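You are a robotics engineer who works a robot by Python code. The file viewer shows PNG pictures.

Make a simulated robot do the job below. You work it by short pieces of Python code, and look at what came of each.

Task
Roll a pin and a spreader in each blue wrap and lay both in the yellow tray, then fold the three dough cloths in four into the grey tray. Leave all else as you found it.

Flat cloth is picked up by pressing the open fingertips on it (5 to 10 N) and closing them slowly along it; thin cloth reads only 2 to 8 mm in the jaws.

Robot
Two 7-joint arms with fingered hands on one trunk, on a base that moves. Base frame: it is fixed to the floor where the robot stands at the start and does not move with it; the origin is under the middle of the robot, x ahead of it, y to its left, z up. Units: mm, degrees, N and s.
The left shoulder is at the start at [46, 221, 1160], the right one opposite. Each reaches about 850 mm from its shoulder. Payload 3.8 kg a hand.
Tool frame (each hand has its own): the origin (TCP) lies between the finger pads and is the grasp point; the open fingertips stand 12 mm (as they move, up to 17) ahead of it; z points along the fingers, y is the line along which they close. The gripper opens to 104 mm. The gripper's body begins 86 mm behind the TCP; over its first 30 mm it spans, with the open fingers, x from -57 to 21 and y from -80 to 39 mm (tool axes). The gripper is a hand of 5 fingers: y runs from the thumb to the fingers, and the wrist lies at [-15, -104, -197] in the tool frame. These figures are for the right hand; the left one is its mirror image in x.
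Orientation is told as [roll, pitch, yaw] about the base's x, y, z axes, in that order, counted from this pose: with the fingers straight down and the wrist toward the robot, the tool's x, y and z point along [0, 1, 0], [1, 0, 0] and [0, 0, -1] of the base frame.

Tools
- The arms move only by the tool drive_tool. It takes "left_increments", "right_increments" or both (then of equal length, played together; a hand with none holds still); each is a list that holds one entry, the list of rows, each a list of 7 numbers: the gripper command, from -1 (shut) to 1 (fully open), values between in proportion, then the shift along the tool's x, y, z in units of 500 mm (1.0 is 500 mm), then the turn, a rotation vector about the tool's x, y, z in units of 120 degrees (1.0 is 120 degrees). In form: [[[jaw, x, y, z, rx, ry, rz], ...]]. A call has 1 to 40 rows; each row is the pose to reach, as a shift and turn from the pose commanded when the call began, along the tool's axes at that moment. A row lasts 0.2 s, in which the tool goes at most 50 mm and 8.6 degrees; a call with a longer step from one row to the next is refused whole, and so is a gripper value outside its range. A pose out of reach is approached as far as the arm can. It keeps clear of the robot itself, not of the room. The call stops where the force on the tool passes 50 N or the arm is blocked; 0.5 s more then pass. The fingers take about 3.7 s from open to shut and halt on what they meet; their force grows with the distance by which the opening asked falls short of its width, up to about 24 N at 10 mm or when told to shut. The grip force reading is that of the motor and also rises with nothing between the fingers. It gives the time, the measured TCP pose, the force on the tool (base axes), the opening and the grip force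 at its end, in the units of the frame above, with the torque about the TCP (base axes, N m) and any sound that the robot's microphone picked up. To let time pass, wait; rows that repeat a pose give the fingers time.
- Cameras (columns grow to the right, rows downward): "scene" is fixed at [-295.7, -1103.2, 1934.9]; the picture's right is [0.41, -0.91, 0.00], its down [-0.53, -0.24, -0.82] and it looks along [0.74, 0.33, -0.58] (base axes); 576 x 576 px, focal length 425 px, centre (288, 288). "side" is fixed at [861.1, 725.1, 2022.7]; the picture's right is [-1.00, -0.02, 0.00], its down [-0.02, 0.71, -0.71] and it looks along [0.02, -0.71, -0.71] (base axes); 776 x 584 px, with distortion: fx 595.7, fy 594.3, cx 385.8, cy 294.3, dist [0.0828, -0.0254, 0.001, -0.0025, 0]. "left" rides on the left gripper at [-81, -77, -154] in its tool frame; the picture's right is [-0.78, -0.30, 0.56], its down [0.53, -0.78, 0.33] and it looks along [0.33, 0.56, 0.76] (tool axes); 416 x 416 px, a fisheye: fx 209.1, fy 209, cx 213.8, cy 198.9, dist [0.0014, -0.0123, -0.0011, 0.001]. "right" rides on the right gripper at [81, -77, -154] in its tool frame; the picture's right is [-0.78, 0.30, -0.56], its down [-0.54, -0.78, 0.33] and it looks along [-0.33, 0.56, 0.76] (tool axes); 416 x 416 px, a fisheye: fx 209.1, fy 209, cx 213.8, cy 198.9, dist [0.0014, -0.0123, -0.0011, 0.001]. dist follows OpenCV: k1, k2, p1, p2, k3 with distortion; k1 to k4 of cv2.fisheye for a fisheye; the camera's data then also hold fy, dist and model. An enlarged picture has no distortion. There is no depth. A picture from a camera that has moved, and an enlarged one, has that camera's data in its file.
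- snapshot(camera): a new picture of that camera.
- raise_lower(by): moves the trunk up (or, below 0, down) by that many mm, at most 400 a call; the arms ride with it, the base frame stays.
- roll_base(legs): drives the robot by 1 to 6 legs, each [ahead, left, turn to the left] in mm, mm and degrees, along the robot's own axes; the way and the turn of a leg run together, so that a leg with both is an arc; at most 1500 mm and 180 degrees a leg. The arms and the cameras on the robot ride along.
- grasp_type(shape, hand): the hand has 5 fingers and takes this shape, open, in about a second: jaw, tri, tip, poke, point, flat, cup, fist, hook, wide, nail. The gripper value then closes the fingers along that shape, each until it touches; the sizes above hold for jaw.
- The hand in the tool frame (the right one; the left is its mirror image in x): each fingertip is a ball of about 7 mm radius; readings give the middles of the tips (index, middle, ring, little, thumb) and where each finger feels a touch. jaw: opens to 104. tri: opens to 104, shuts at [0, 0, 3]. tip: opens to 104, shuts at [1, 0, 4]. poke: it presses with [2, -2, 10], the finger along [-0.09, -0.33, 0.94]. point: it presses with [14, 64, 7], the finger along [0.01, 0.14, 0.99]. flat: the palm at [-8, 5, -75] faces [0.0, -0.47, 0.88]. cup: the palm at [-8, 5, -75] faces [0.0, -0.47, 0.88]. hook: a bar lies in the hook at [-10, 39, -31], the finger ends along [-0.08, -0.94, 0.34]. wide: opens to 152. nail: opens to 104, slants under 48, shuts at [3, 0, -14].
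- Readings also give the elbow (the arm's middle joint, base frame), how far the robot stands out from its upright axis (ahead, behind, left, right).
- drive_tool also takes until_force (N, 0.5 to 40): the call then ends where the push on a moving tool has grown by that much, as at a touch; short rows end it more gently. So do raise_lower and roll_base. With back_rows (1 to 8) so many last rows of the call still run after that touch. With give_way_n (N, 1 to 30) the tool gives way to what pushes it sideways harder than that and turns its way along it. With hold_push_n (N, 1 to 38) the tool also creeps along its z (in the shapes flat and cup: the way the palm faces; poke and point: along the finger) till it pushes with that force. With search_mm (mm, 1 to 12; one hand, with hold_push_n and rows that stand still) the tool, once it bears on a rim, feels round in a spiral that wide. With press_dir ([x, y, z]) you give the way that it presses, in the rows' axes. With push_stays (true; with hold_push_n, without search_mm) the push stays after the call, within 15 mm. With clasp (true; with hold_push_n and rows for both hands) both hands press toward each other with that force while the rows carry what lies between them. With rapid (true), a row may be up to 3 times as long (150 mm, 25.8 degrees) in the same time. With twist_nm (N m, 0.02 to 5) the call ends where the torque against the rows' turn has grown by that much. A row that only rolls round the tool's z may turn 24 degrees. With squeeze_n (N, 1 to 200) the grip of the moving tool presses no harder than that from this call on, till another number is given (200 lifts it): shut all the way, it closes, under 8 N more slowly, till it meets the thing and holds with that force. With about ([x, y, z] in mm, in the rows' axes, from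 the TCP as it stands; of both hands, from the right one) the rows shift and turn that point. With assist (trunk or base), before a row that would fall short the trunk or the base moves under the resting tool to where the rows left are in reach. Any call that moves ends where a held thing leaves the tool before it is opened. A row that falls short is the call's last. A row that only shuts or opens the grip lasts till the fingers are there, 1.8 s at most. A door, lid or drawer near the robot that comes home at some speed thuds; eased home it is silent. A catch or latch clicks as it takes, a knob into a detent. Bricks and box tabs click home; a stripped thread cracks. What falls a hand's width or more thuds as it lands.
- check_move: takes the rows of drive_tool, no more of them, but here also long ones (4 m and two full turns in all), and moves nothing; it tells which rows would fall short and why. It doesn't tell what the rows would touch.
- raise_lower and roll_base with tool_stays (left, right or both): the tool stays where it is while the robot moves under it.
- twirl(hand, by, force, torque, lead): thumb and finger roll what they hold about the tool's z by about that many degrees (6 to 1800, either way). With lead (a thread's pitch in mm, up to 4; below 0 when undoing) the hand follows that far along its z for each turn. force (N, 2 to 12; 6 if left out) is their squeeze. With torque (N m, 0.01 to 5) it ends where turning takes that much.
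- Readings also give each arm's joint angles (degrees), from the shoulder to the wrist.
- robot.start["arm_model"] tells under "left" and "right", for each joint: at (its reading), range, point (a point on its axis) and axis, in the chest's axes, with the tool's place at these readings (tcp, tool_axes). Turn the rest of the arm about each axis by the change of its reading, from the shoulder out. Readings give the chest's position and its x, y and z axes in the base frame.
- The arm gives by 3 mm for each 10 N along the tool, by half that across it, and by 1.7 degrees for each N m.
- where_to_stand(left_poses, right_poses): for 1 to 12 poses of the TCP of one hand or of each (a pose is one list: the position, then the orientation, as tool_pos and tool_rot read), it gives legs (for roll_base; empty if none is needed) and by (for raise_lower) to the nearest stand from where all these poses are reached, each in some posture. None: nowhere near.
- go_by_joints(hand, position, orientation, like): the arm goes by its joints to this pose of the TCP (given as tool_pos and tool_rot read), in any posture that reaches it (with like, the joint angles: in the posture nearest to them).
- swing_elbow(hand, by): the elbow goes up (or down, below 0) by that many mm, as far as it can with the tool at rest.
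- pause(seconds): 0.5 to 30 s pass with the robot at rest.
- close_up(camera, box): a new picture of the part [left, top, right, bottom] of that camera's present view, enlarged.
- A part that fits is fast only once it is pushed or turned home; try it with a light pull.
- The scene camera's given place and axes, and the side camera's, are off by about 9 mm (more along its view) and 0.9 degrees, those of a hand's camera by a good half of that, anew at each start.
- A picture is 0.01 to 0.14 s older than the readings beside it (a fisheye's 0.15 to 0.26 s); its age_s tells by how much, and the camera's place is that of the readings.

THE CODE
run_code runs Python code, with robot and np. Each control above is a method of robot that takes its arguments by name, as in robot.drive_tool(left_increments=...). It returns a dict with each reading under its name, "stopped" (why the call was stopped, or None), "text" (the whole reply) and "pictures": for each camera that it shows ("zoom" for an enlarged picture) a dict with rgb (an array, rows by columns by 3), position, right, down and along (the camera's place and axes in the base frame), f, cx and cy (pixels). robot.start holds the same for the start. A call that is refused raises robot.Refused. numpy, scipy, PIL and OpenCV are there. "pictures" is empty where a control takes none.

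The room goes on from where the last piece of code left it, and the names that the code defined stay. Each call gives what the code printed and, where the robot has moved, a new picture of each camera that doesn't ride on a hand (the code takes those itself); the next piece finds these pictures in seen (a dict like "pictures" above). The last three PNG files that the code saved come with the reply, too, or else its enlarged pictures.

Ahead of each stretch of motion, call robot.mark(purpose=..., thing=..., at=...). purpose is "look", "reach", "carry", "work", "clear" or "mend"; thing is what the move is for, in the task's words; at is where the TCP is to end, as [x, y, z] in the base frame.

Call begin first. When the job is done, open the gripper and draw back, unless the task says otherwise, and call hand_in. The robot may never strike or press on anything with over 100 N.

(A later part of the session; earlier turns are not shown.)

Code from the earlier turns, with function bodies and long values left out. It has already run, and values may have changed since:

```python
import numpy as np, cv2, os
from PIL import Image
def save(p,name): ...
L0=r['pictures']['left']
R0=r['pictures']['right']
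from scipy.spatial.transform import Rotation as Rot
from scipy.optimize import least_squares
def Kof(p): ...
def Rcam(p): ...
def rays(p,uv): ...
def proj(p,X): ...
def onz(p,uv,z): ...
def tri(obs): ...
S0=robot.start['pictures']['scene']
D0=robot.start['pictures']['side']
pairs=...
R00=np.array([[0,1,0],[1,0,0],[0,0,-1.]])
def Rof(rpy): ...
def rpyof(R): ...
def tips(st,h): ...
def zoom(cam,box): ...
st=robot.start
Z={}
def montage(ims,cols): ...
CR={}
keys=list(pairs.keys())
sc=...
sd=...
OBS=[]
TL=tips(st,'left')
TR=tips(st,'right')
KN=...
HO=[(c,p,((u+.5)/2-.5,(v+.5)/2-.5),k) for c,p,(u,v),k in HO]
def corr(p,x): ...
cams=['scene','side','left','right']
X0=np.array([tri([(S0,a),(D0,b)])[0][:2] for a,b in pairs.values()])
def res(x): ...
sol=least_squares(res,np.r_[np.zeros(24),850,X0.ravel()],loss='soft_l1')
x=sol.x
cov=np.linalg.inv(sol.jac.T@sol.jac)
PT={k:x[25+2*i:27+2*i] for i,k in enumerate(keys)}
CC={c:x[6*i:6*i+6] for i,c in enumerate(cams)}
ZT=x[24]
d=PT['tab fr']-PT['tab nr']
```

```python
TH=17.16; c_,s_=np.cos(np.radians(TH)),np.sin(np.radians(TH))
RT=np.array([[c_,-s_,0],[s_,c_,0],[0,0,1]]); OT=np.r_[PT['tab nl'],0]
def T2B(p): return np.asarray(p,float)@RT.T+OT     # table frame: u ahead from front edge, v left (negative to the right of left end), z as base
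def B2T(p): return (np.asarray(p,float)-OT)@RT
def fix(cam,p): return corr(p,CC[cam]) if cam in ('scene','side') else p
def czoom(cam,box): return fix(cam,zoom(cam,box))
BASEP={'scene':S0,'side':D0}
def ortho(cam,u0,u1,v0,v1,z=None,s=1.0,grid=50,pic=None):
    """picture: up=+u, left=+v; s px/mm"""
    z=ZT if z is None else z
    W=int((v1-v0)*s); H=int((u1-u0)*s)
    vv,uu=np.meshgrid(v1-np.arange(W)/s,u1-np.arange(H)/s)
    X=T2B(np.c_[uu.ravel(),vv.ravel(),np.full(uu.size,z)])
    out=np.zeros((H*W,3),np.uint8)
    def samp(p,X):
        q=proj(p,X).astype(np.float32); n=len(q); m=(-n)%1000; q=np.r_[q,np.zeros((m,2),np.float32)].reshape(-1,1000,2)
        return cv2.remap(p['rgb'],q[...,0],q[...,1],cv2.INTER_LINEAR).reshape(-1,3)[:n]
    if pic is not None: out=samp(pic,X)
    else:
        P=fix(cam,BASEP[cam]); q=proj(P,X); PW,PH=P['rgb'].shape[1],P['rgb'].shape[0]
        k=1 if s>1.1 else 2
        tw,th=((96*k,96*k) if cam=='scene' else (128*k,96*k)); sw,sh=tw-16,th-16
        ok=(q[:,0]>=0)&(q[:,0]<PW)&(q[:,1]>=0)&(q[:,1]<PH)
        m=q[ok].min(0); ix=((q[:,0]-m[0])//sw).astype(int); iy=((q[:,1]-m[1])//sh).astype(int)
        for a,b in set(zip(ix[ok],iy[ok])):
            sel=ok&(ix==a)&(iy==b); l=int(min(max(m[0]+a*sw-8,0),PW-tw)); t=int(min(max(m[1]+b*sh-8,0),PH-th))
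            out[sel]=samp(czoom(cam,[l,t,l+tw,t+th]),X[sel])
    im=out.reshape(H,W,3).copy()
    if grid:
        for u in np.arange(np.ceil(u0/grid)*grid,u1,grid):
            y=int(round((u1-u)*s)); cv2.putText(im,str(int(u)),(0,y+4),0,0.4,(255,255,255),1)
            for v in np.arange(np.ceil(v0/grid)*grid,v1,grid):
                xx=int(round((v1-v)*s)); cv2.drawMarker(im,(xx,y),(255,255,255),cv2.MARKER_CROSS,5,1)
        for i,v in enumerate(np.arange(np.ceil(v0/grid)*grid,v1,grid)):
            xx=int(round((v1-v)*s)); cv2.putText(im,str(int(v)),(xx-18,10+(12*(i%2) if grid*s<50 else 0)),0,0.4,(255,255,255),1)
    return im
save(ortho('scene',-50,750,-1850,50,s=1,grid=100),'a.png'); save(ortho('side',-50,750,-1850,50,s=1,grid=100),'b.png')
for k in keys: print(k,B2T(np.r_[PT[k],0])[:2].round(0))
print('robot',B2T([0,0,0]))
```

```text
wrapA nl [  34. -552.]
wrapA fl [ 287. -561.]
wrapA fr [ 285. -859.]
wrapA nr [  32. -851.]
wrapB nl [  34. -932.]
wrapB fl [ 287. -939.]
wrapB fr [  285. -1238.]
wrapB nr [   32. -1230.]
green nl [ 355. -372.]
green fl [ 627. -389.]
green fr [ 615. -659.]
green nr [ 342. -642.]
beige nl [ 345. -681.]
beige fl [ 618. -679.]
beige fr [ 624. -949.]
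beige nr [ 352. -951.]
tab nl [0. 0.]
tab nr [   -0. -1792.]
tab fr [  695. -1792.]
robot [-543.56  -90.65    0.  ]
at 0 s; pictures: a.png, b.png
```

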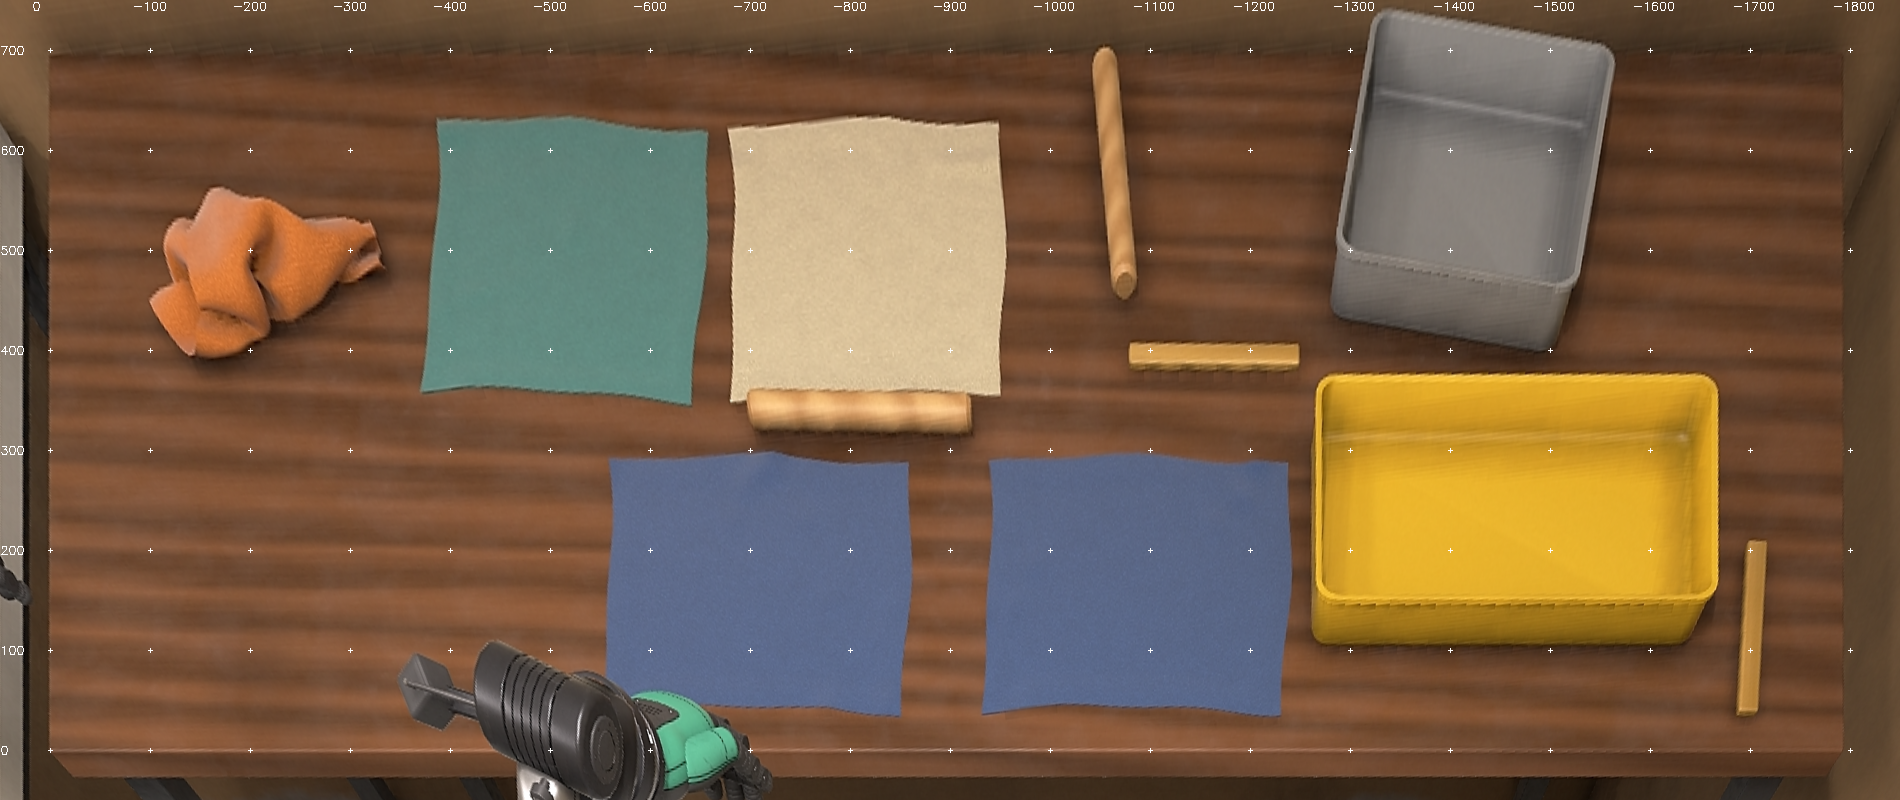

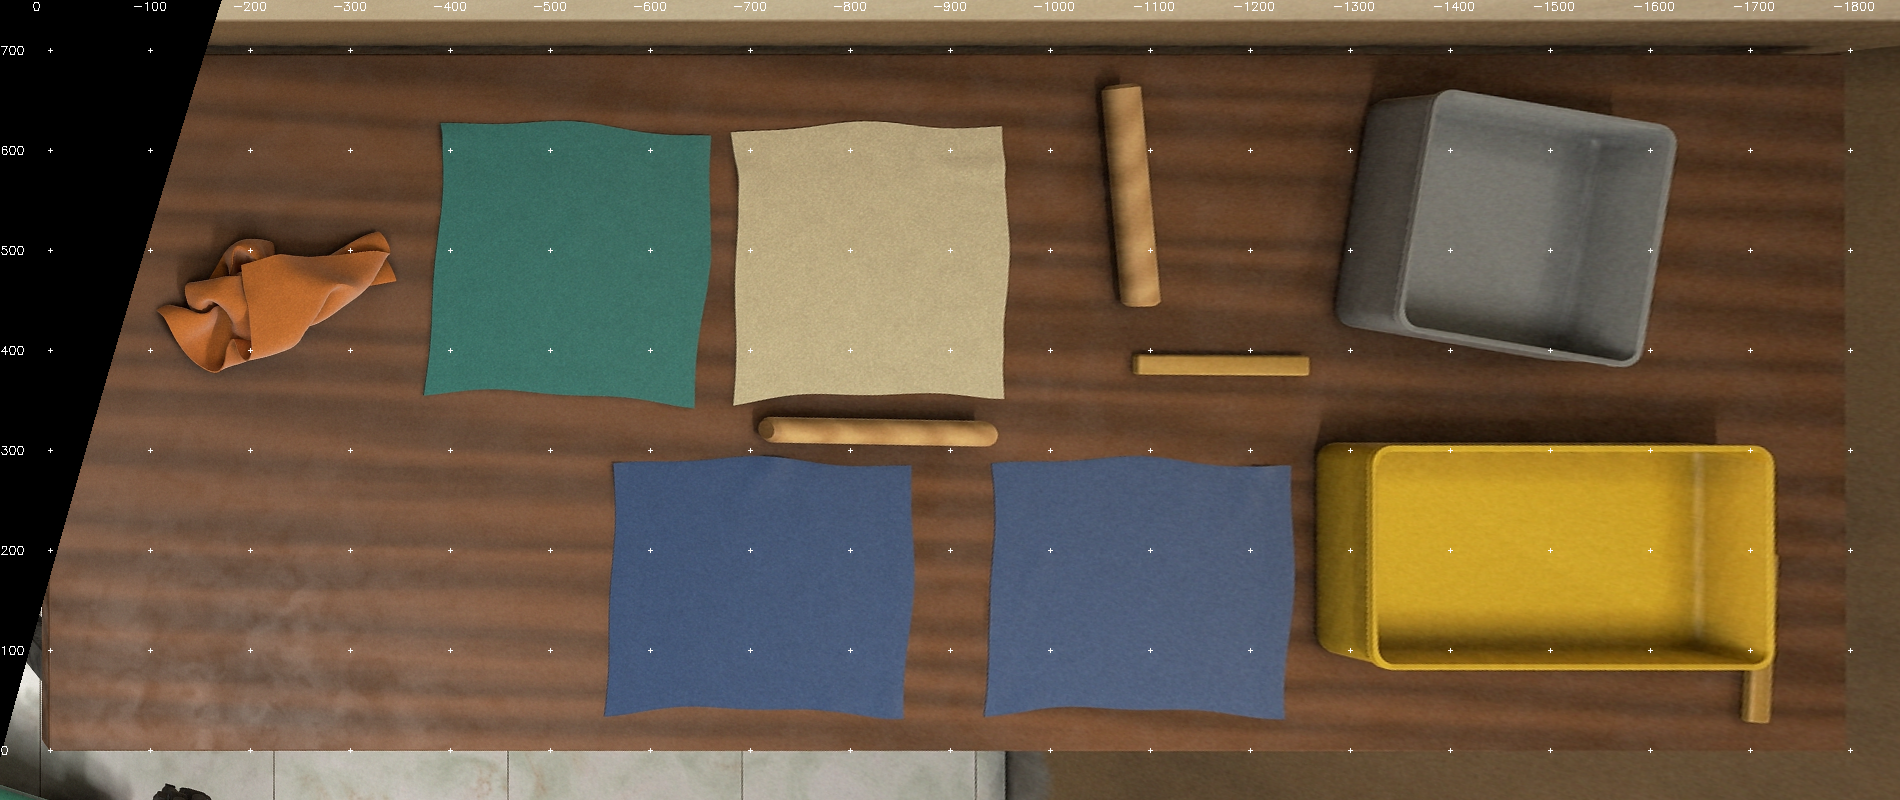

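```python
def poseB(p,rpy):  # table-frame position and rpy (yaw relative to table) -> base list
    return [float(a) for a in np.r_[T2B(p),rpy[0],rpy[1],rpy[2]+TH]]
for name,kw in {
 'far green':dict(left_poses=[poseB([600,-410,850],[0,0,0])],right_poses=[poseB([600,-640,850],[0,0,0])]),
 'pin2':dict(right_poses=[poseB([550,-1065,855],[0,0,90])]),
 'grey':dict(right_poses=[poseB([525,-1415,860],[0,0,0])]),
 'spr2':dict(right_poses=[poseB([117,-1700,850],[0,0,-90])]),
 'spr2b':dict(right_poses=[poseB([117,-1700,850],[0,0,90])]),
 'wrapA':dict(left_poses=[poseB([60,-600,850],[0,0,0]),poseB([290,-600,850],[0,0,0])],right_poses=[poseB([60,-810,850],[0,0,0]),poseB([290,-810,850],[0,0,0])]),
}.items():
    r=robot.where_to_stand(**kw); print(name,{k:v for k,v in r.items() if k not in('pictures',)})
save(zoom('scene',[0,340,236,576]),'a.png'); save(zoom('side',[520,200,776,584]),'b.png')
save(montage([ortho('scene',0,420,-1800,-1000,s=2),ortho('side',0,420,-1800,-1000,s=2)],1),'c.png')
```

```text
far green {'stopped': None, 'text': 'legs: [[525.0, -150.0, 0.0], [0.0, 0.0, 15.0]]\nby: -100.0', 'legs': [[525.0, -150.0, 0.0], [0.0, 0.0, 15.0]], 'by': -100.0}
pin2 {'stopped': None, 'text': 'legs: [[675.0, -600.0, 0.0], [0.0, 0.0, 30.0]]\nby: -100.0', 'legs': [[675.0, -600.0, 0.0], [0.0, 0.0, 30.0]], 'by': -100.0}
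grey {'stopped': None, 'text': 'legs: [[675.0, -675.0, 0.0], [0.0, 0.0, 30.0]]\nby: -100.0', 'legs': [[675.0, -675.0, 0.0], [0.0, 0.0, 30.0]], 'by': -100.0}
spr2 {'stopped': None, 'text': 'legs: [[675.0, -675.0, 0.0]]\nby: -100.0', 'legs': [[675.0, -675.0, 0.0]], 'by': -100.0}
spr2b {'stopped': None, 'text': 'legs: [[750.0, -900.0, 0.0]]\nby: -100.0', 'legs': [[750.0, -900.0, 0.0]], 'by': -100.0}
wrapA {'stopped': None, 'text': 'legs: [[450.0, -150.0, 0.0]]\nby: 0.0', 'legs': [[450.0, -150.0, 0.0]], 'by': 0.0}
at 0 s; pictures: scene, side, a.png, b.png, c.png
```

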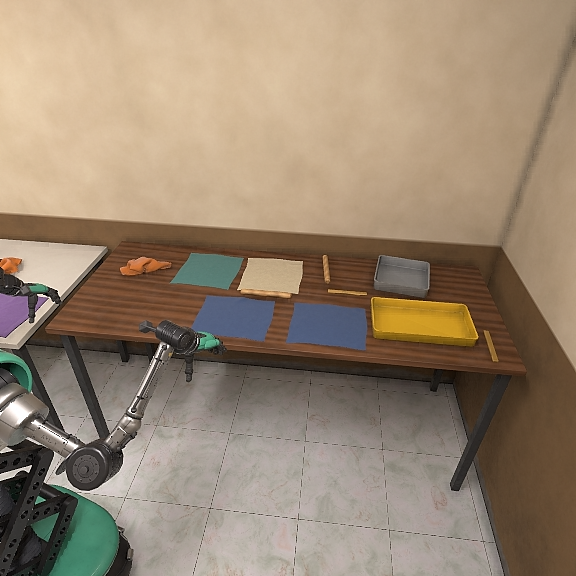

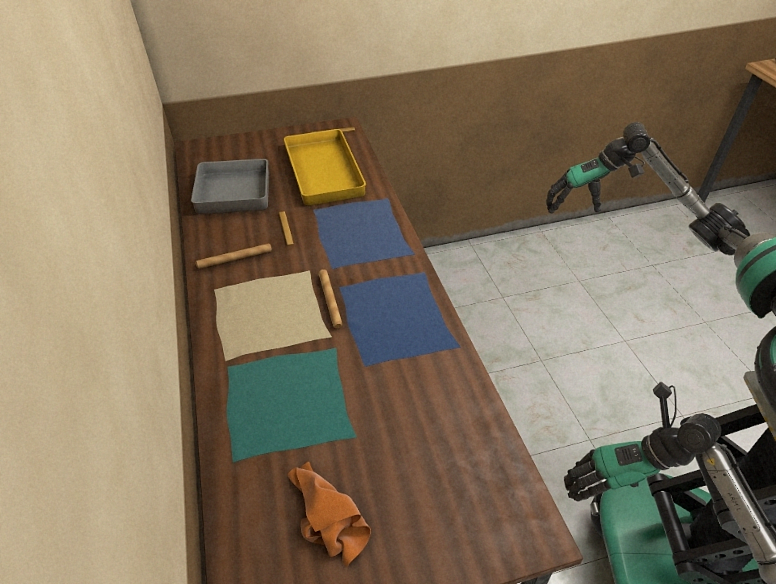

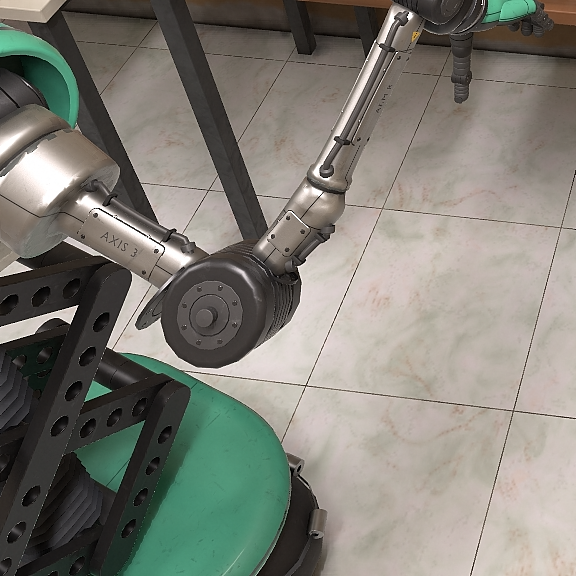

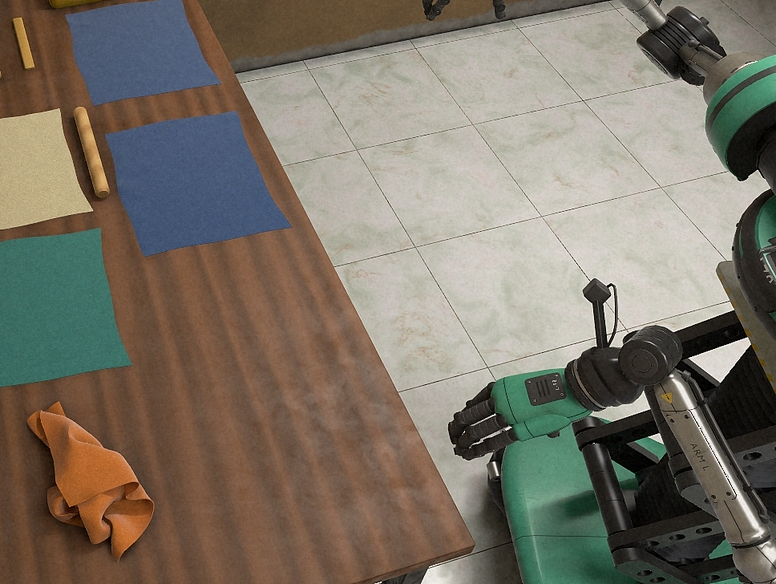

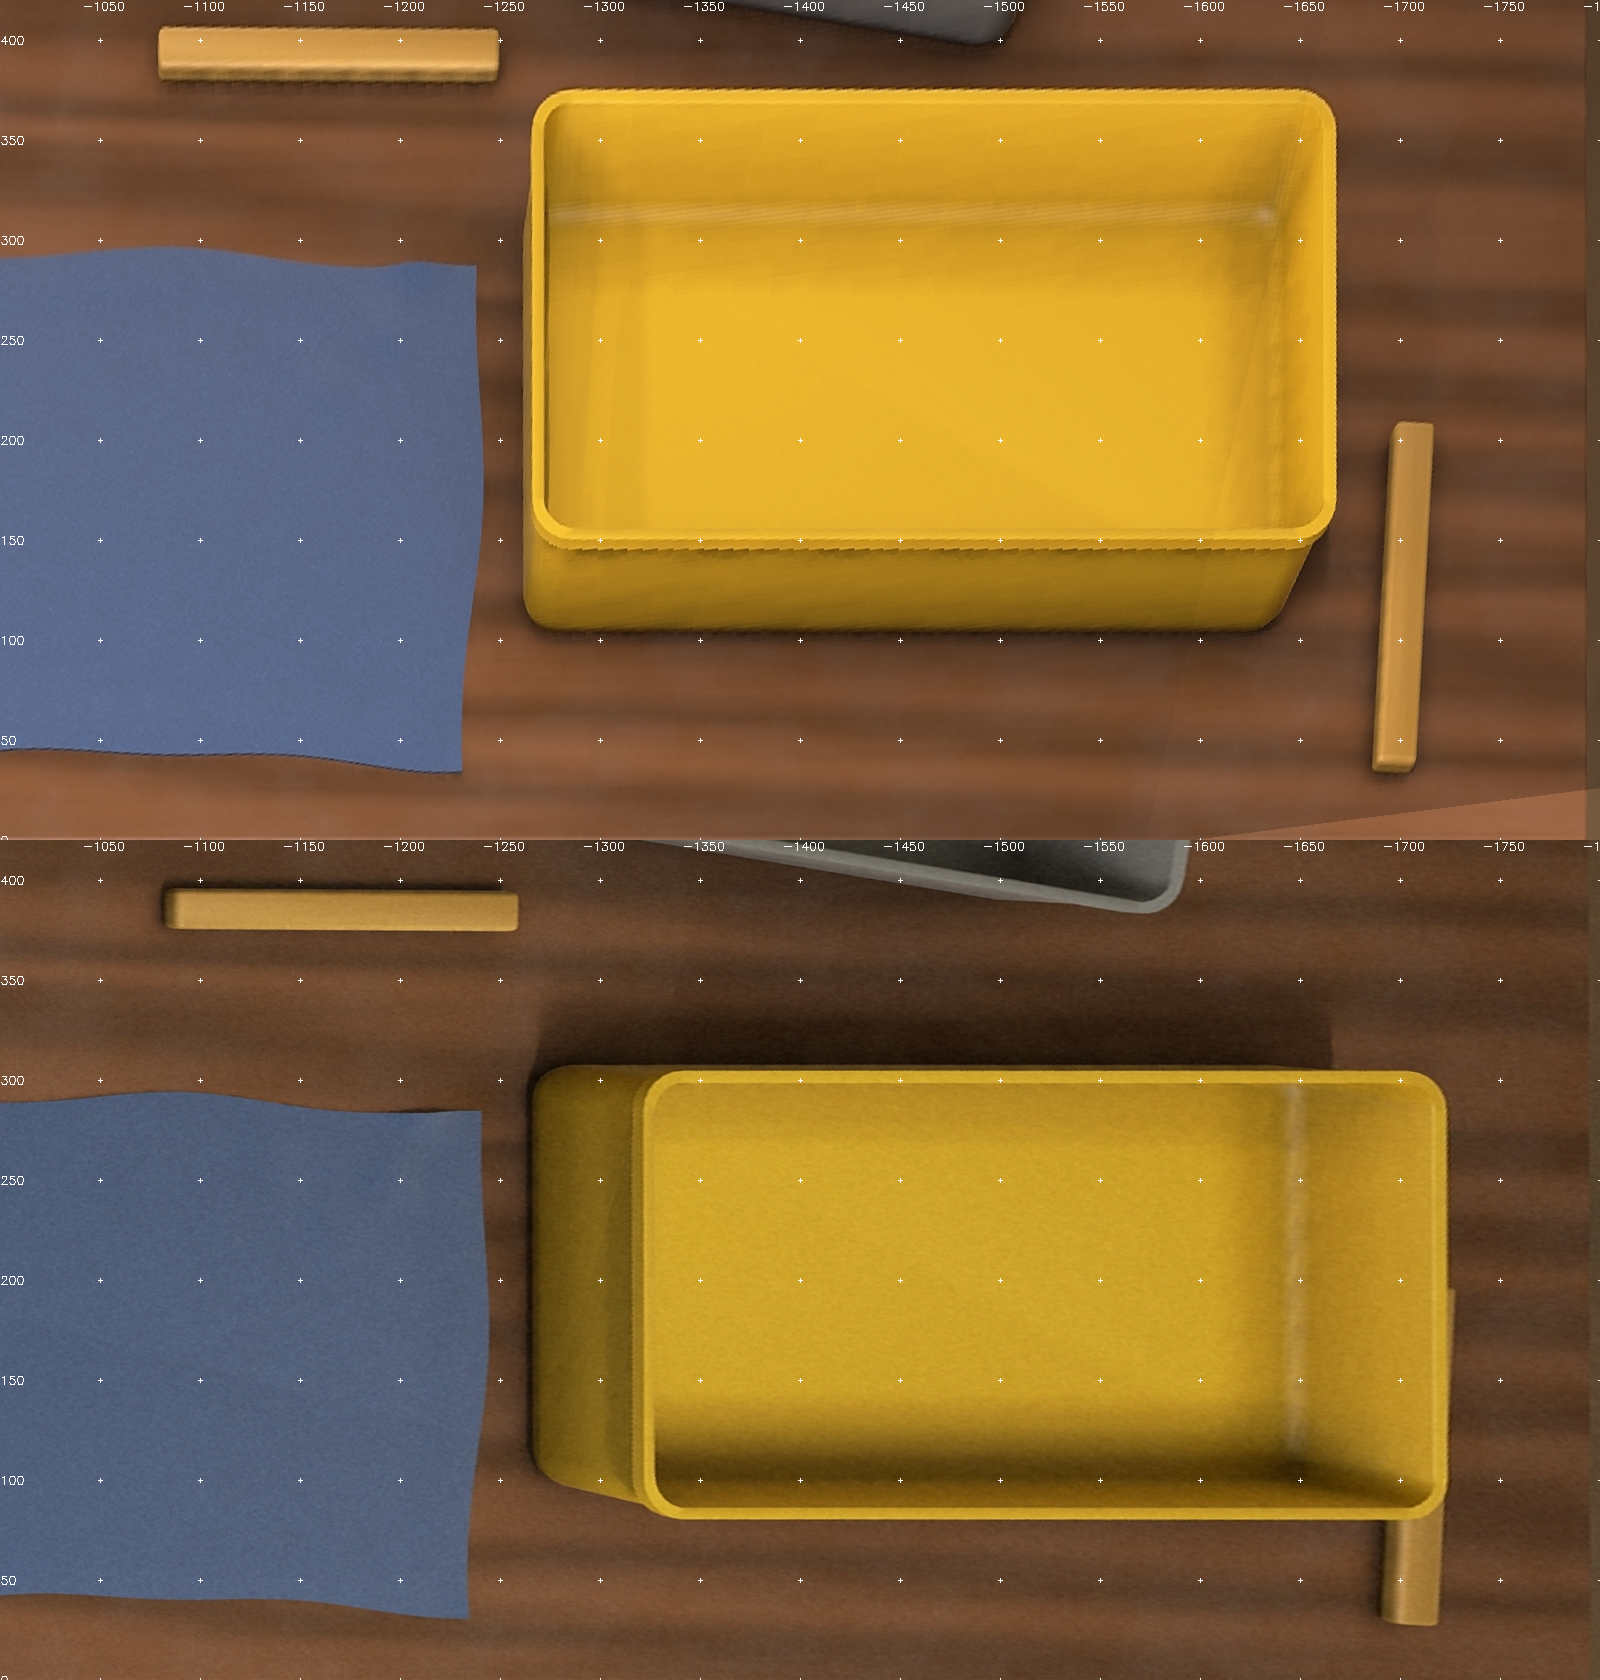

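```python
import time
za=czoom('scene',[0,340,236,576]); zb=czoom('side',[520,200,776,584])
print('knee right end',tri([(za,(172,392)),(zb,(588,432))]))
print('knee on y=-90..',[ (za['position']+rays(za,q)[0]*((-95-za['position'][1])/rays(za,q)[0][1])).round(0) for q in [(120,275),(172,392),(0,290),(30,500)]])
print('base front', onz(zb,[(505,470),(520,560)],250), onz(za,[(290,470),(200,375)],250))
# trays: rim corners
zs=czoom('scene',[360,240,490,370]); zd=czoom('side',[185,115,385,265])
save(zs,'a.png'); save(zd,'b.png')
# right wall foot, table legs
P=fix('scene',S0)
print('leg foot',B2T(onz(P,[(455,490),(104,440)],0)))
print('wall foot',B2T(onz(P,[(470,470),(500,560),(300,368)],0)))
P=fix('side',D0); print('wall foot side',B2T(onz(P,[(430,247),(600,213),(690,199)],0)))
```

```text
knee right end (array([ 131.61, -112.6 ,  463.34]), [3.8, 3.8])
knee on y=-90.. [array([154., -95., 707.]), array([143., -95., 434.]), array([ 36., -95., 840.]), array([-56., -95., 516.])]
base front [[ 220.16 -139.1   250.  ]
 [ 233.36   37.96  250.  ]] [[ 178.05 -231.6   250.  ]
 [ 235.9     7.79  250.  ]]
leg foot [[   33.64 -1752.49     0.  ]
 [   91.12    11.35    -0.  ]]
wall foot [[  148.27 -1848.09    -0.  ]
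 [ -255.49 -1876.59     0.  ]
 [  728.57  -953.28     0.  ]]
wall foot side [[ -383.57 -1881.04     0.  ]
 [-1373.04 -1887.1      0.  ]
 [-1909.07 -1856.69     0.  ]]
at 0 s; pictures: a.png, b.png
```

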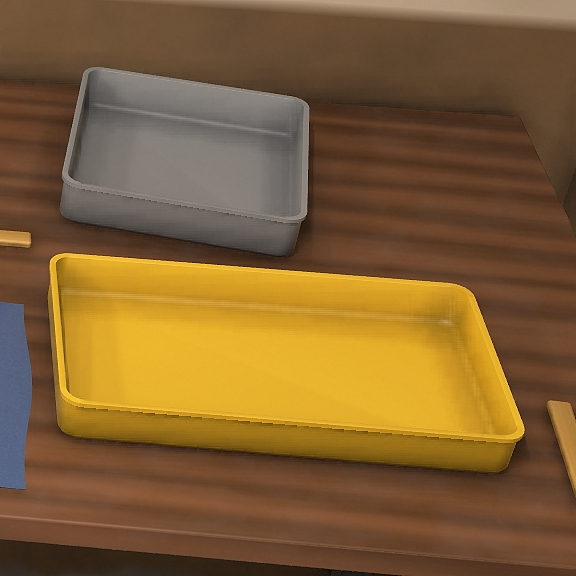

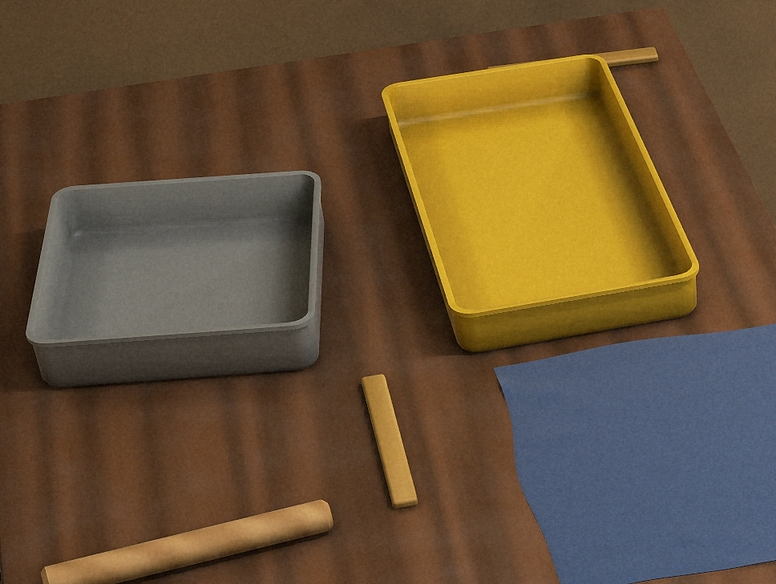

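```python
for n,a,b in [('grey fl',(88,70),(31,340)),('grey fr',(307,100),(55,189)),('grey nr',(304,219),(318,174)),('grey nl',(65,178),(310,324)),
              ('yel fl',(53,256),(453,313)),('yel fr',(469,286),(385,87)),('yel nr',(522,437),(603,57)),('yel nl',(66,401),(697,272))]:
    X,e=tri([(zs,a),(zd,b)]); print(n,B2T(X).round(0),e)
AM=robot.start['arm_model']
def fk(h,q,full=False):
    m=AM[h]; R=np.eye(3); t=np.zeros(3); pts=[]
    for i in range(7):
        a=np.array(m['axis'][i]); a=a/np.linalg.norm(a); p=np.array(m['point'][i]); pts.append(R@p+t)
        Ri=Rot.from_rotvec(a*np.radians(q[i]-m['at'][i])).as_matrix()
        t=t+R@(p-Ri@p); R=R@Ri
    P=R@np.array(m['tcp'])+t; RR=R@np.array(m['tool_axes']).T
    return (P,RR,np.array(pts)) if full else (P,RR)
CH0=np.array(robot.start['chest axes']).T
def ik(h,pT,rpyT,stand,q0=None,chest=(10,1165),pitch=7.3,tries=1):
    """stand=(u,v,heading rel. table); returns err,q,elbow(table frame)"""
    Rb=Rot.from_euler('z',stand[2],degrees=True).as_matrix(); Rc=Rb@Rot.from_euler('y',pitch,degrees=True).as_matrix()
    pc=np.array([stand[0],stand[1],0])+Rb@np.array([chest[0],0,chest[1]])
    Pd=Rc.T@(np.array(pT,float)-pc); Rd=Rc.T@(Rof(rpyT) if np.size(rpyT)==3 else rpyT)
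    rg=np.array(AM[h]['range']); lo,hi=rg[:,0]+3,rg[:,1]-3
    q0=np.clip(AM[h]['at'] if q0 is None else q0,lo+.1,hi-.1); best=None
    for k in range(tries):
        qs=q0 if k==0 else np.random.uniform(lo,hi)
        def f(q):
            P,R=fk(h,q); return np.r_[P-Pd,200*Rot.from_matrix(R@Rd.T).as_rotvec(),0.01*(q-q0)]
        s=least_squares(f,qs,bounds=(lo,hi),max_nfev=60); e=np.linalg.norm(s.fun[:6])
        if best is None or e<best[0]-0.5: best=(e,s.x)
        if e<1: break
    return round(best[0],1),best[1].round(0),(pc+Rc@fk(h,best[1],True)[2][3]).round(0)
for u in (-220,-260):
  S=(u,-820,0); print('stand',S)
  for h,p,r in [('left',[320,-808,855],[0,0,0]),('left',[100,-706,855],[0,0,0]),('right',[386,-1165,848],[0,0,0]),('right',[80,-706,848],[0,0,0]),('right',[50,-810,848],[0,0,0]),('left',[50,-600,848],[0,0,0])]:
    print(h,p,r,*ik(h,p,r,S))
S=(-220,-1270,0)
for h,p,r in [('left',[540,-1066,855],[0,0,-85]),('left',[540,-1066,855],[0,0,95]),('left',[520,-1066,855],[-25,0,-85]),('right',[117,-1700,848],[0,0,-92]),('right',[117,-1700,848],[0,0,88]),('right',[525,-1415,860],[0,0,0]),('right',[525,-1415,860],[0,-25,0])]:
    print(h,p,r,*ik(h,p,r,S))
```

```text
grey fl [  649. -1316.   891.] [1.5, 1.5]
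grey fr [  616. -1542.   891.] [0.2, 0.2]
grey nr [  389. -1502.   892.] [1.8, 1.8]
grey nl [  428. -1277.   892.] [2.0, 2.0]
yel fl [  309. -1262.   886.] [1.5, 1.5]
yel fr [  306. -1639.   888.] [1.2, 1.2]
yel nr [   97. -1635.   889.] [1.9, 1.9]
yel nl [  100. -1262.   886.] [0.7, 0.7]
stand (-220, -820, 0)
left [320, -808, 855] [0, 0, 0] 0.0 [ 53.  20. -58. 100.  18. -88.  57.] [  44. -523.  975.]
left [100, -706, 855] [0, 0, 0] 37.5 [  44.   47.  -68.  141.   20. -101.   76.] [ -30. -404.  992.]
right [386, -1165, 848] [0, 0, 0] 0.0 [ 34.  34.  -9.  88.  33. -73.   7.] [  -35. -1202.   956.]
right [80, -706, 848] [0, 0, 0] 0.0 [  64.    4.  -93.  118.   21. -112.  101.] [   73. -1032.   997.]
right [50, -810, 848] [0, 0, 0] 0.0 [   3.   12.  -62.  140.  -32. -106.   48.] [ -177. -1074.   869.]
left [50, -600, 848] [0, 0, 0] 85.3 [ 64.  90. -87. 141.  48. -54.  61.] [-143. -307. 1144.]
stand (-260, -820, 0)
left [320, -808, 855] [0, 0, 0] 0.0 [ 57.  17. -57.  90.  20. -83.  54.] [  18. -538.  986.]
left [100, -706, 855] [0, 0, 0] 12.0 [ 43.  52. -64. 141.  21. -93.  74.] [ -81. -386. 1005.]
right [386, -1165, 848] [0, 0, 0] 0.0 [ 42.  28. -10.  76.  29. -72.   2.] [  -38. -1175.   965.]
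right [80, -706, 848] [0, 0, 0] 0.0 [  32.   -0.  -69.  114.  -12. -110.   65.] [  -78. -1012.   900.]
right [50, -810, 848] [0, 0, 0] 0.0 [   8.   10.  -56.  136.  -25. -105.   46.] [ -190. -1068.   869.]
left [50, -600, 848] [0, 0, 0] 58.8 [ 65.  85. -85. 141.  42. -61.  67.] [-161. -311. 1132.]
left [540, -1066, 855] [0, 0, -85] 72.2 [ 85.  12. -64.  11. 101. -68. -94.] [  117. -1016.  1113.]
left [540, -1066, 855] [0, 0, 95] 67.9 [ 86.  -4. -70.  11.  32. -81. 112.] [  115. -1096.  1112.]
left [520, -1066, 855] [-25, 0, -85] 115.7 [ 85.  12. -56.  11.  93. -80. -81.] [  117. -1012.  1115.]
right [117, -1700, 848] [0, 0, -92] 0.0 [ -12.   69.    4.  130.   34. -112.  122.] [ -176. -1765.  1055.]
right [117, -1700, 848] [0, 0, 88] 0.0 [  -5.   50.   28.   99.   90. -107.  -88.] [ -184. -1722.   980.]
right [525, -1415, 860] [0, 0, 0] 0.0 [ 68.   2. -20.  40.  11. -62.  13.] [   97. -1488.  1039.]
right [525, -1415, 860] [0, -25, 0] 0.0 [ 45.   4. -17.  68.  -5. -44.  20.] [   30. -1504.   946.]
at 0 s; pictures: none, as the robot has not moved
```

```python
from scipy.interpolate import PchipInterpolator
from scipy.spatial.transform import Slerp
ST=dict(robot.start); LOG=[]
def upd(r):
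    for k,v in r.items():
        if k not in('pictures',): ST[k]=v
    return r
def pos(h): return B2T(ST[h+'_tool_pos'])
def rot(h): return RT.T@Rof(ST[h+'_tool_rot'])      # tool axes in table frame
def rpy(h): return rpyof(rot(h))
def tipsT(h): return B2T(tips(ST,h))
def force(h): return np.array(ST[h+'_wrist_force'])@RT
def stand(): 
    x,y,hd=ST['robot x, y, heading']; return np.r_[B2T([x,y,0])[:2],hd-TH]
def jw(mm): return float(np.clip(mm/52.-1,-1,1))
JAW={'left':1.0,'right':1.0}
def show(hs=('left','right'),t=False):
    print('t',ST['time_s'],'stopped',ST['stopped'],'stand',stand().round(1))
    for h in hs:
        print(' ',h,pos(h).round(1),rpy(h).round(1),'F',force(h).round(1),'w',ST[h+'_width'],'gf',ST[h+'_finger_force'],'elb',B2T(ST[h+'_elbow']).round(0),'q',np.round(ST[h+'_joint angles']).astype(int).tolist())
        if t: print('    tips',tipsT(h).round(1).tolist())
    extra=[l for l in ST['text'].split('\n') if not any(l.startswith(p) for p in('time_s','left_tool','right_tool','left_wrist','right_wrist','left_ft','right_ft','left_width','right_width','left_finger_force','right_finger_force','left_shape','right_shape','left_fingertips','right_fingertips','left_joint','right_joint','left_elbow','right_elbow','trunk travel','robot x','stands out','chest'))]
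    if extra: print('  ',' | '.join(extra))
def asR(r): return Rof(r) if np.size(r)==3 else np.array(r)
def dense(h,wps,start=None,n=400):
    """wps: list of (pos,rpy|R|None,opening_mm|None) in table frame -> smooth dense path"""
    P=[pos(h) if start is None else np.array(start[0],float)]; Rs=[rot(h) if start is None else asR(start[1])]; J=[JAW[h]]
    for w in wps:
        P.append(np.array(w[0],float)); Rs.append(Rs[-1] if len(w)<2 or w[1] is None else asR(w[1])); J.append(J[-1] if len(w)<3 or w[2] is None else jw(w[2]))
    return np.array(P),Rs,np.array(J)
def plan(paths,v=35,w=6.5,n=None,ease=True,hold=0,start=None,seg=None):
    """paths: {hand:wps} with equal numbers of waypoints, played together. returns {hand:[(p,R,jaw)]}"""
    D={h:dense(h,wp,None if start is None else start.get(h)) for h,wp in paths.items()}
    m=len(next(iter(D.values()))[0]); T=np.zeros(m-1); RV={}
    for h,(P,Rs,J) in D.items():
        assert len(P)==m
        ang=np.array([np.degrees(Rot.from_matrix(Rs[i+1]@Rs[i].T).magnitude()) for i in range(m-1)])
        T=np.maximum(T,np.maximum(np.linalg.norm(np.diff(P,axis=0),axis=1)/v,ang/w))
    T=np.maximum(T,0.5) if seg is None else np.maximum(T,seg); t=np.r_[0,np.cumsum(T)]
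    N=n or int(np.ceil(t[-1]+(2 if ease else 0)))
    while True:
        s=np.arange(1,N+1)/N
        if ease and N>=4:
            a=min(0.3,2.0/N); vm=1/(1-a)
            s=np.where(s<a,vm*s**2/(2*a),np.where(s>1-a,1-vm*(1-s)**2/(2*a),vm*(s-a/2)))
        tt=np.clip(s*t[-1],0,t[-1]); out={}; ok=True
        for h,(P,Rs,J) in D.items():
            pp=PchipInterpolator(t,P)(tt) if m>2 else P[0]+np.outer(tt/t[-1],P[1]-P[0])
            rr=Slerp(t,Rot.from_matrix(np.array(Rs)))(tt).as_matrix(); jj=np.interp(tt,t,J)
            st_=np.linalg.norm(np.diff(np.r_[[P[0]],pp],axis=0),axis=1).max()
            ra=np.r_[[Rs[0]],rr]; sa=np.degrees((Rot.from_matrix(ra[1:])*Rot.from_matrix(ra[:-1]).inv()).magnitude()).max()
            if st_>47 or sa>8.2: ok=False
            out[h]=list(zip(pp,rr,jj)); out[h]+=[out[h][-1]]*hold
        if ok: return out
        N+=1
def rows(h,seq,ref=None):
    p0,R0=(pos(h),rot(h)) if ref is None else ref
    return [[float(j)]+[float(a) for a in R0.T@(p-p0)/500]+[float(a) for a in np.degrees(Rot.from_matrix(R0.T@R).as_rotvec())/120] for p,R,j in seq]
def check(pl):
    n=len(next(iter(pl.values()))); idx=np.unique(np.linspace(0,n-1,min(n,40)).round().astype(int))
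    r=robot.check_move(**{h+'_increments':[rows(h,[s[i] for i in idx])] for h,s in pl.items()}); return r['text']
CMD={}
def play(pl,ref=None,**kw):
    n=len(next(iter(pl.values()))); k=int(np.ceil(n/40)); r=None
    for c in range(k):
        a,b=round(c*n/k),round((c+1)*n/k)
        rf={h:((ref or {}).get(h) if c==0 else s[a-1][:2]) for h,s in pl.items()}
        r=upd(robot.drive_tool(**{h+'_increments':[rows(h,s[a:b],rf[h])] for h,s in pl.items()},**kw))
        for h,s in pl.items(): JAW[h]=float(s[b-1][2]); CMD[h]=s[b-1][:2]
        LOG.append(r['text'])
        if r['stopped']: break
    return r
def go(paths,v=35,w=6.5,n=None,ease=True,hold=0,cmd=False,seg=None,chk=True,**kw):
    st0={h:CMD[h] for h in paths} if cmd else None
    pl=plan(paths,v,w,n,ease,hold,st0,seg)
    if chk:
        t=check(pl)
        if 'short' in t and 'no row' not in t.lower() and 'none' not in t.lower(): print('CHECK:',t); raise RuntimeError('reach')
    return play(pl,ref=st0,**kw)
def mark(purpose,thing,at): robot.mark(purpose=purpose,thing=thing,at=[float(a) for a in T2B(at)])
def legto(u,v,hd=0):
    s=stand(); dth=hd-s[2]; a=np.radians(s[2]+dth/2); d=np.array([u,v])-s[:2]
    k=1/np.sinc(np.radians(dth/2)/np.pi)
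    return [float(k*(np.cos(a)*d[0]+np.sin(a)*d[1])),float(k*(-np.sin(a)*d[0]+np.cos(a)*d[1])),float(dth)]
def base(u,v,hd=0,**kw): return upd(robot.roll_base(legs=[legto(u,v,hd)],**kw))
print(legto(-320,-740)); show(t=True)
print(check(plan({'left':[(pos('left')+[0,0,20],)]})))
print(check(plan({'left':[(pos('left')+[500,0,20],)]})))
save(montage([ortho('scene',280,360,-950,-670,z=ZT+14,s=3,grid=20),ortho('side',280,360,-950,-670,z=ZT+14,s=3,grid=20),ortho('scene',350,420,-1300,-1020,z=ZT+7,s=3,grid=20),ortho('side',350,420,-1300,-1020,z=ZT+7,s=3,grid=20)],1),'a.png')
```

```text
[321.46711270900147, -615.6628310237024, 17.06]
t 0.0 stopped None stand [-545.8  -85.9  -17.1]
  left [-49.9 -75.8 971.5] [ -0.3  -0.3 -17.4] F [0. 0. 0.] w 103.6 gf 0.0 elb [-222.  254. 1019.] q [49, 47, -37, 130, 40, -98, 52]
    tips [[4.4, -98.5, 968.7], [10.1, -82.5, 967.8], [14.9, -66.6, 971.3], [17.1, -51.7, 990.8], [-106.4, -58.5, 969.8]]
  right [-330.3 -733.6 1078.1] [  0.2  -0.3 -17.2] F [0. 0. 0.] w 103.6 gf 0.0 elb [-640. -580. 1056.] q [0, 65, 51, 102, 74, -97, -8]
    tips [[-273.1, -745.0, 1075.0], [-277.0, -761.7, 1074.7], [-282.1, -777.8, 1078.6], [-289.3, -791.6, 1097.2], [-386.8, -716.4, 1076.2]]
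every row is in reach
left fingertips at the last pose, as now bent (base frame): [[525.0, 154.0, 989.0], [526.0, 171.0, 988.0], [527.0, 188.0, 992.0], [524.0, 203.0, 1011.0], [408.0, 160.0, 990.0]]
left hand would fall short: row 11, 12, 13, 14, 15, 16, 17 (row 11: the arm is stretched; short by 16.0 mm and 0.0 degrees; no clear posture reaches the last pose from here; it does with the base 300.0 mm ahead and 0.0 to the left; with assist the robot looks for a place from which the rows are in reach)
left fingertips at the last pose, as now bent (base frame): [[1003.0, 301.0, 989.0], [1004.0, 318.0, 988.0], [1005.0, 335.0, 992.0], [1002.0, 351.0, 1011.0], [886.0, 308.0, 990.0]]
at 0 s; pictures: scene, side, a.png
```

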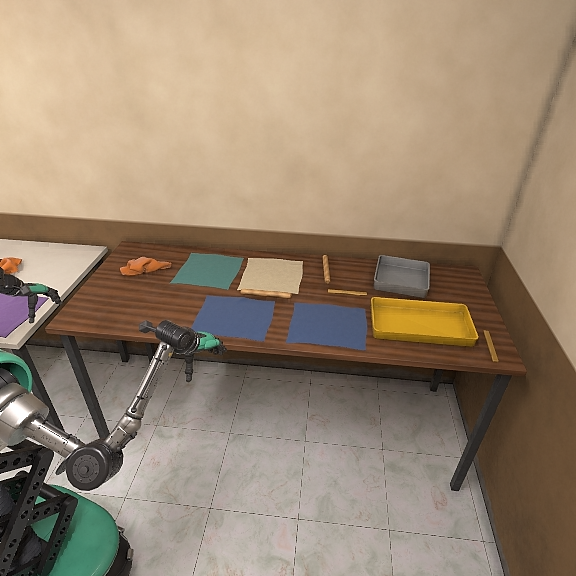

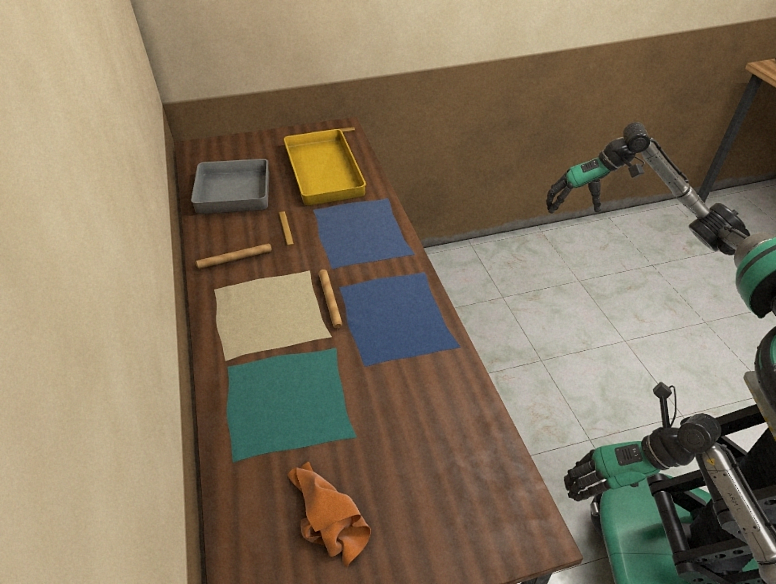

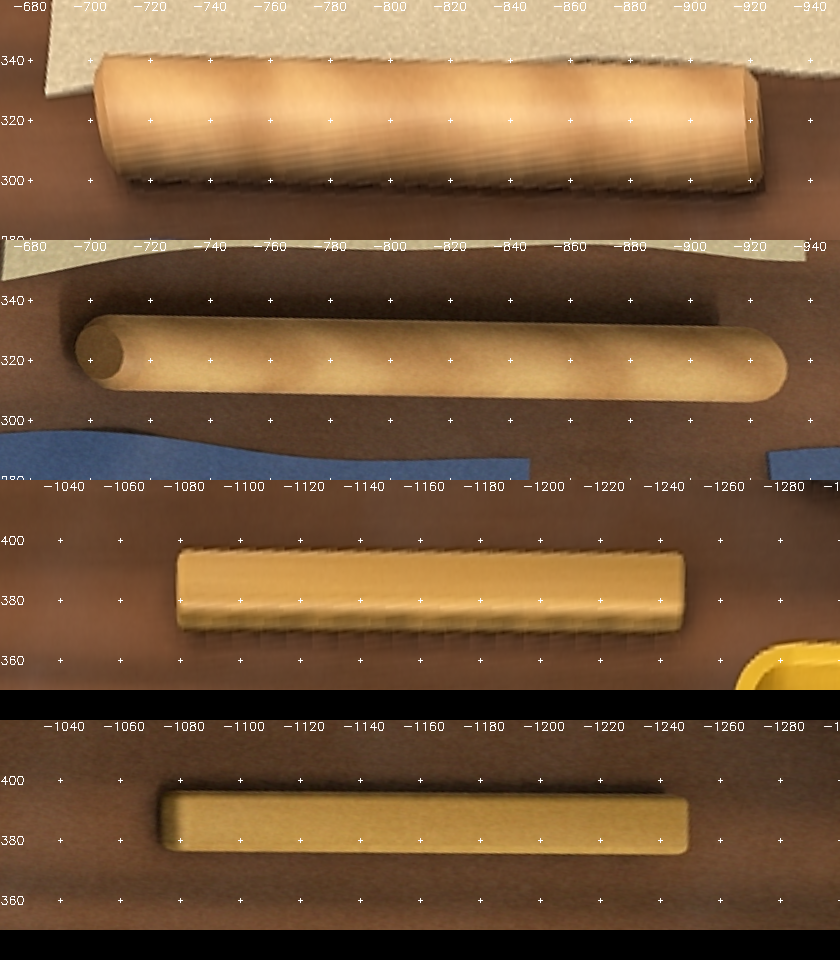

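```python
mark('reach','pin and spreader',[150,-584,971])
base(-320,-745); show()
print(ST['chest position'],ST['chest axes'],ST['stands out'])
def overlay(cam,h,name=None,extra=None):
    P=fix(cam,BASEP[cam]); T=tips(ST,h); c=proj(P,T[[0,4]]).mean(0); w=48 if cam=='scene' else 64
    W,H=P['rgb'].shape[1],P['rgb'].shape[0]; l=min(max(c[0]-w,0),W-2*w); t=min(max(c[1]-48,0),H-96)
    z=czoom(cam,[l,t,l+2*w,t+96]); im=z['rgb'].copy()
    for i,q in enumerate(proj(z,T)): cv2.circle(im,(int(q[0]),int(q[1])),3,(255,0,0),-1); cv2.putText(im,str(i),(int(q[0])+4,int(q[1])),0,0.5,(255,255,0),1)
    return im
save(montage([overlay(c,h) for h in('left','right') for c in('scene','side')],2),'a.png')
```

```text
t 4.0 stopped None stand [-313.2 -763.     0.7]
  left [ 147.9 -594.2  971.1] [-0.3 -0.3  0.6] F [ 0.2 -0.2  0.2] w 103.6 gf 0.1 elb [-119. -335. 1019.] q [49, 47, -37, 130, 40, -98, 52]
  right [   83.9 -1306.4  1079.3] [ 0.  -0.3  0.8] F [-0.   0.2  0.4] w 103.6 gf 0.1 elb [ -258. -1257.  1056.] q [0, 65, 51, 102, 74, -97, -8]
[420.2, -571.3, 1164.8] [[0.9435, 0.3062, -0.1263], [-0.3089, 0.9511, -0.0016], [0.1197, 0.0405, 0.992]] [540.0, 370.0, 500.0, 610.0]
at 4 s; pictures: scene, side, a.png
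```

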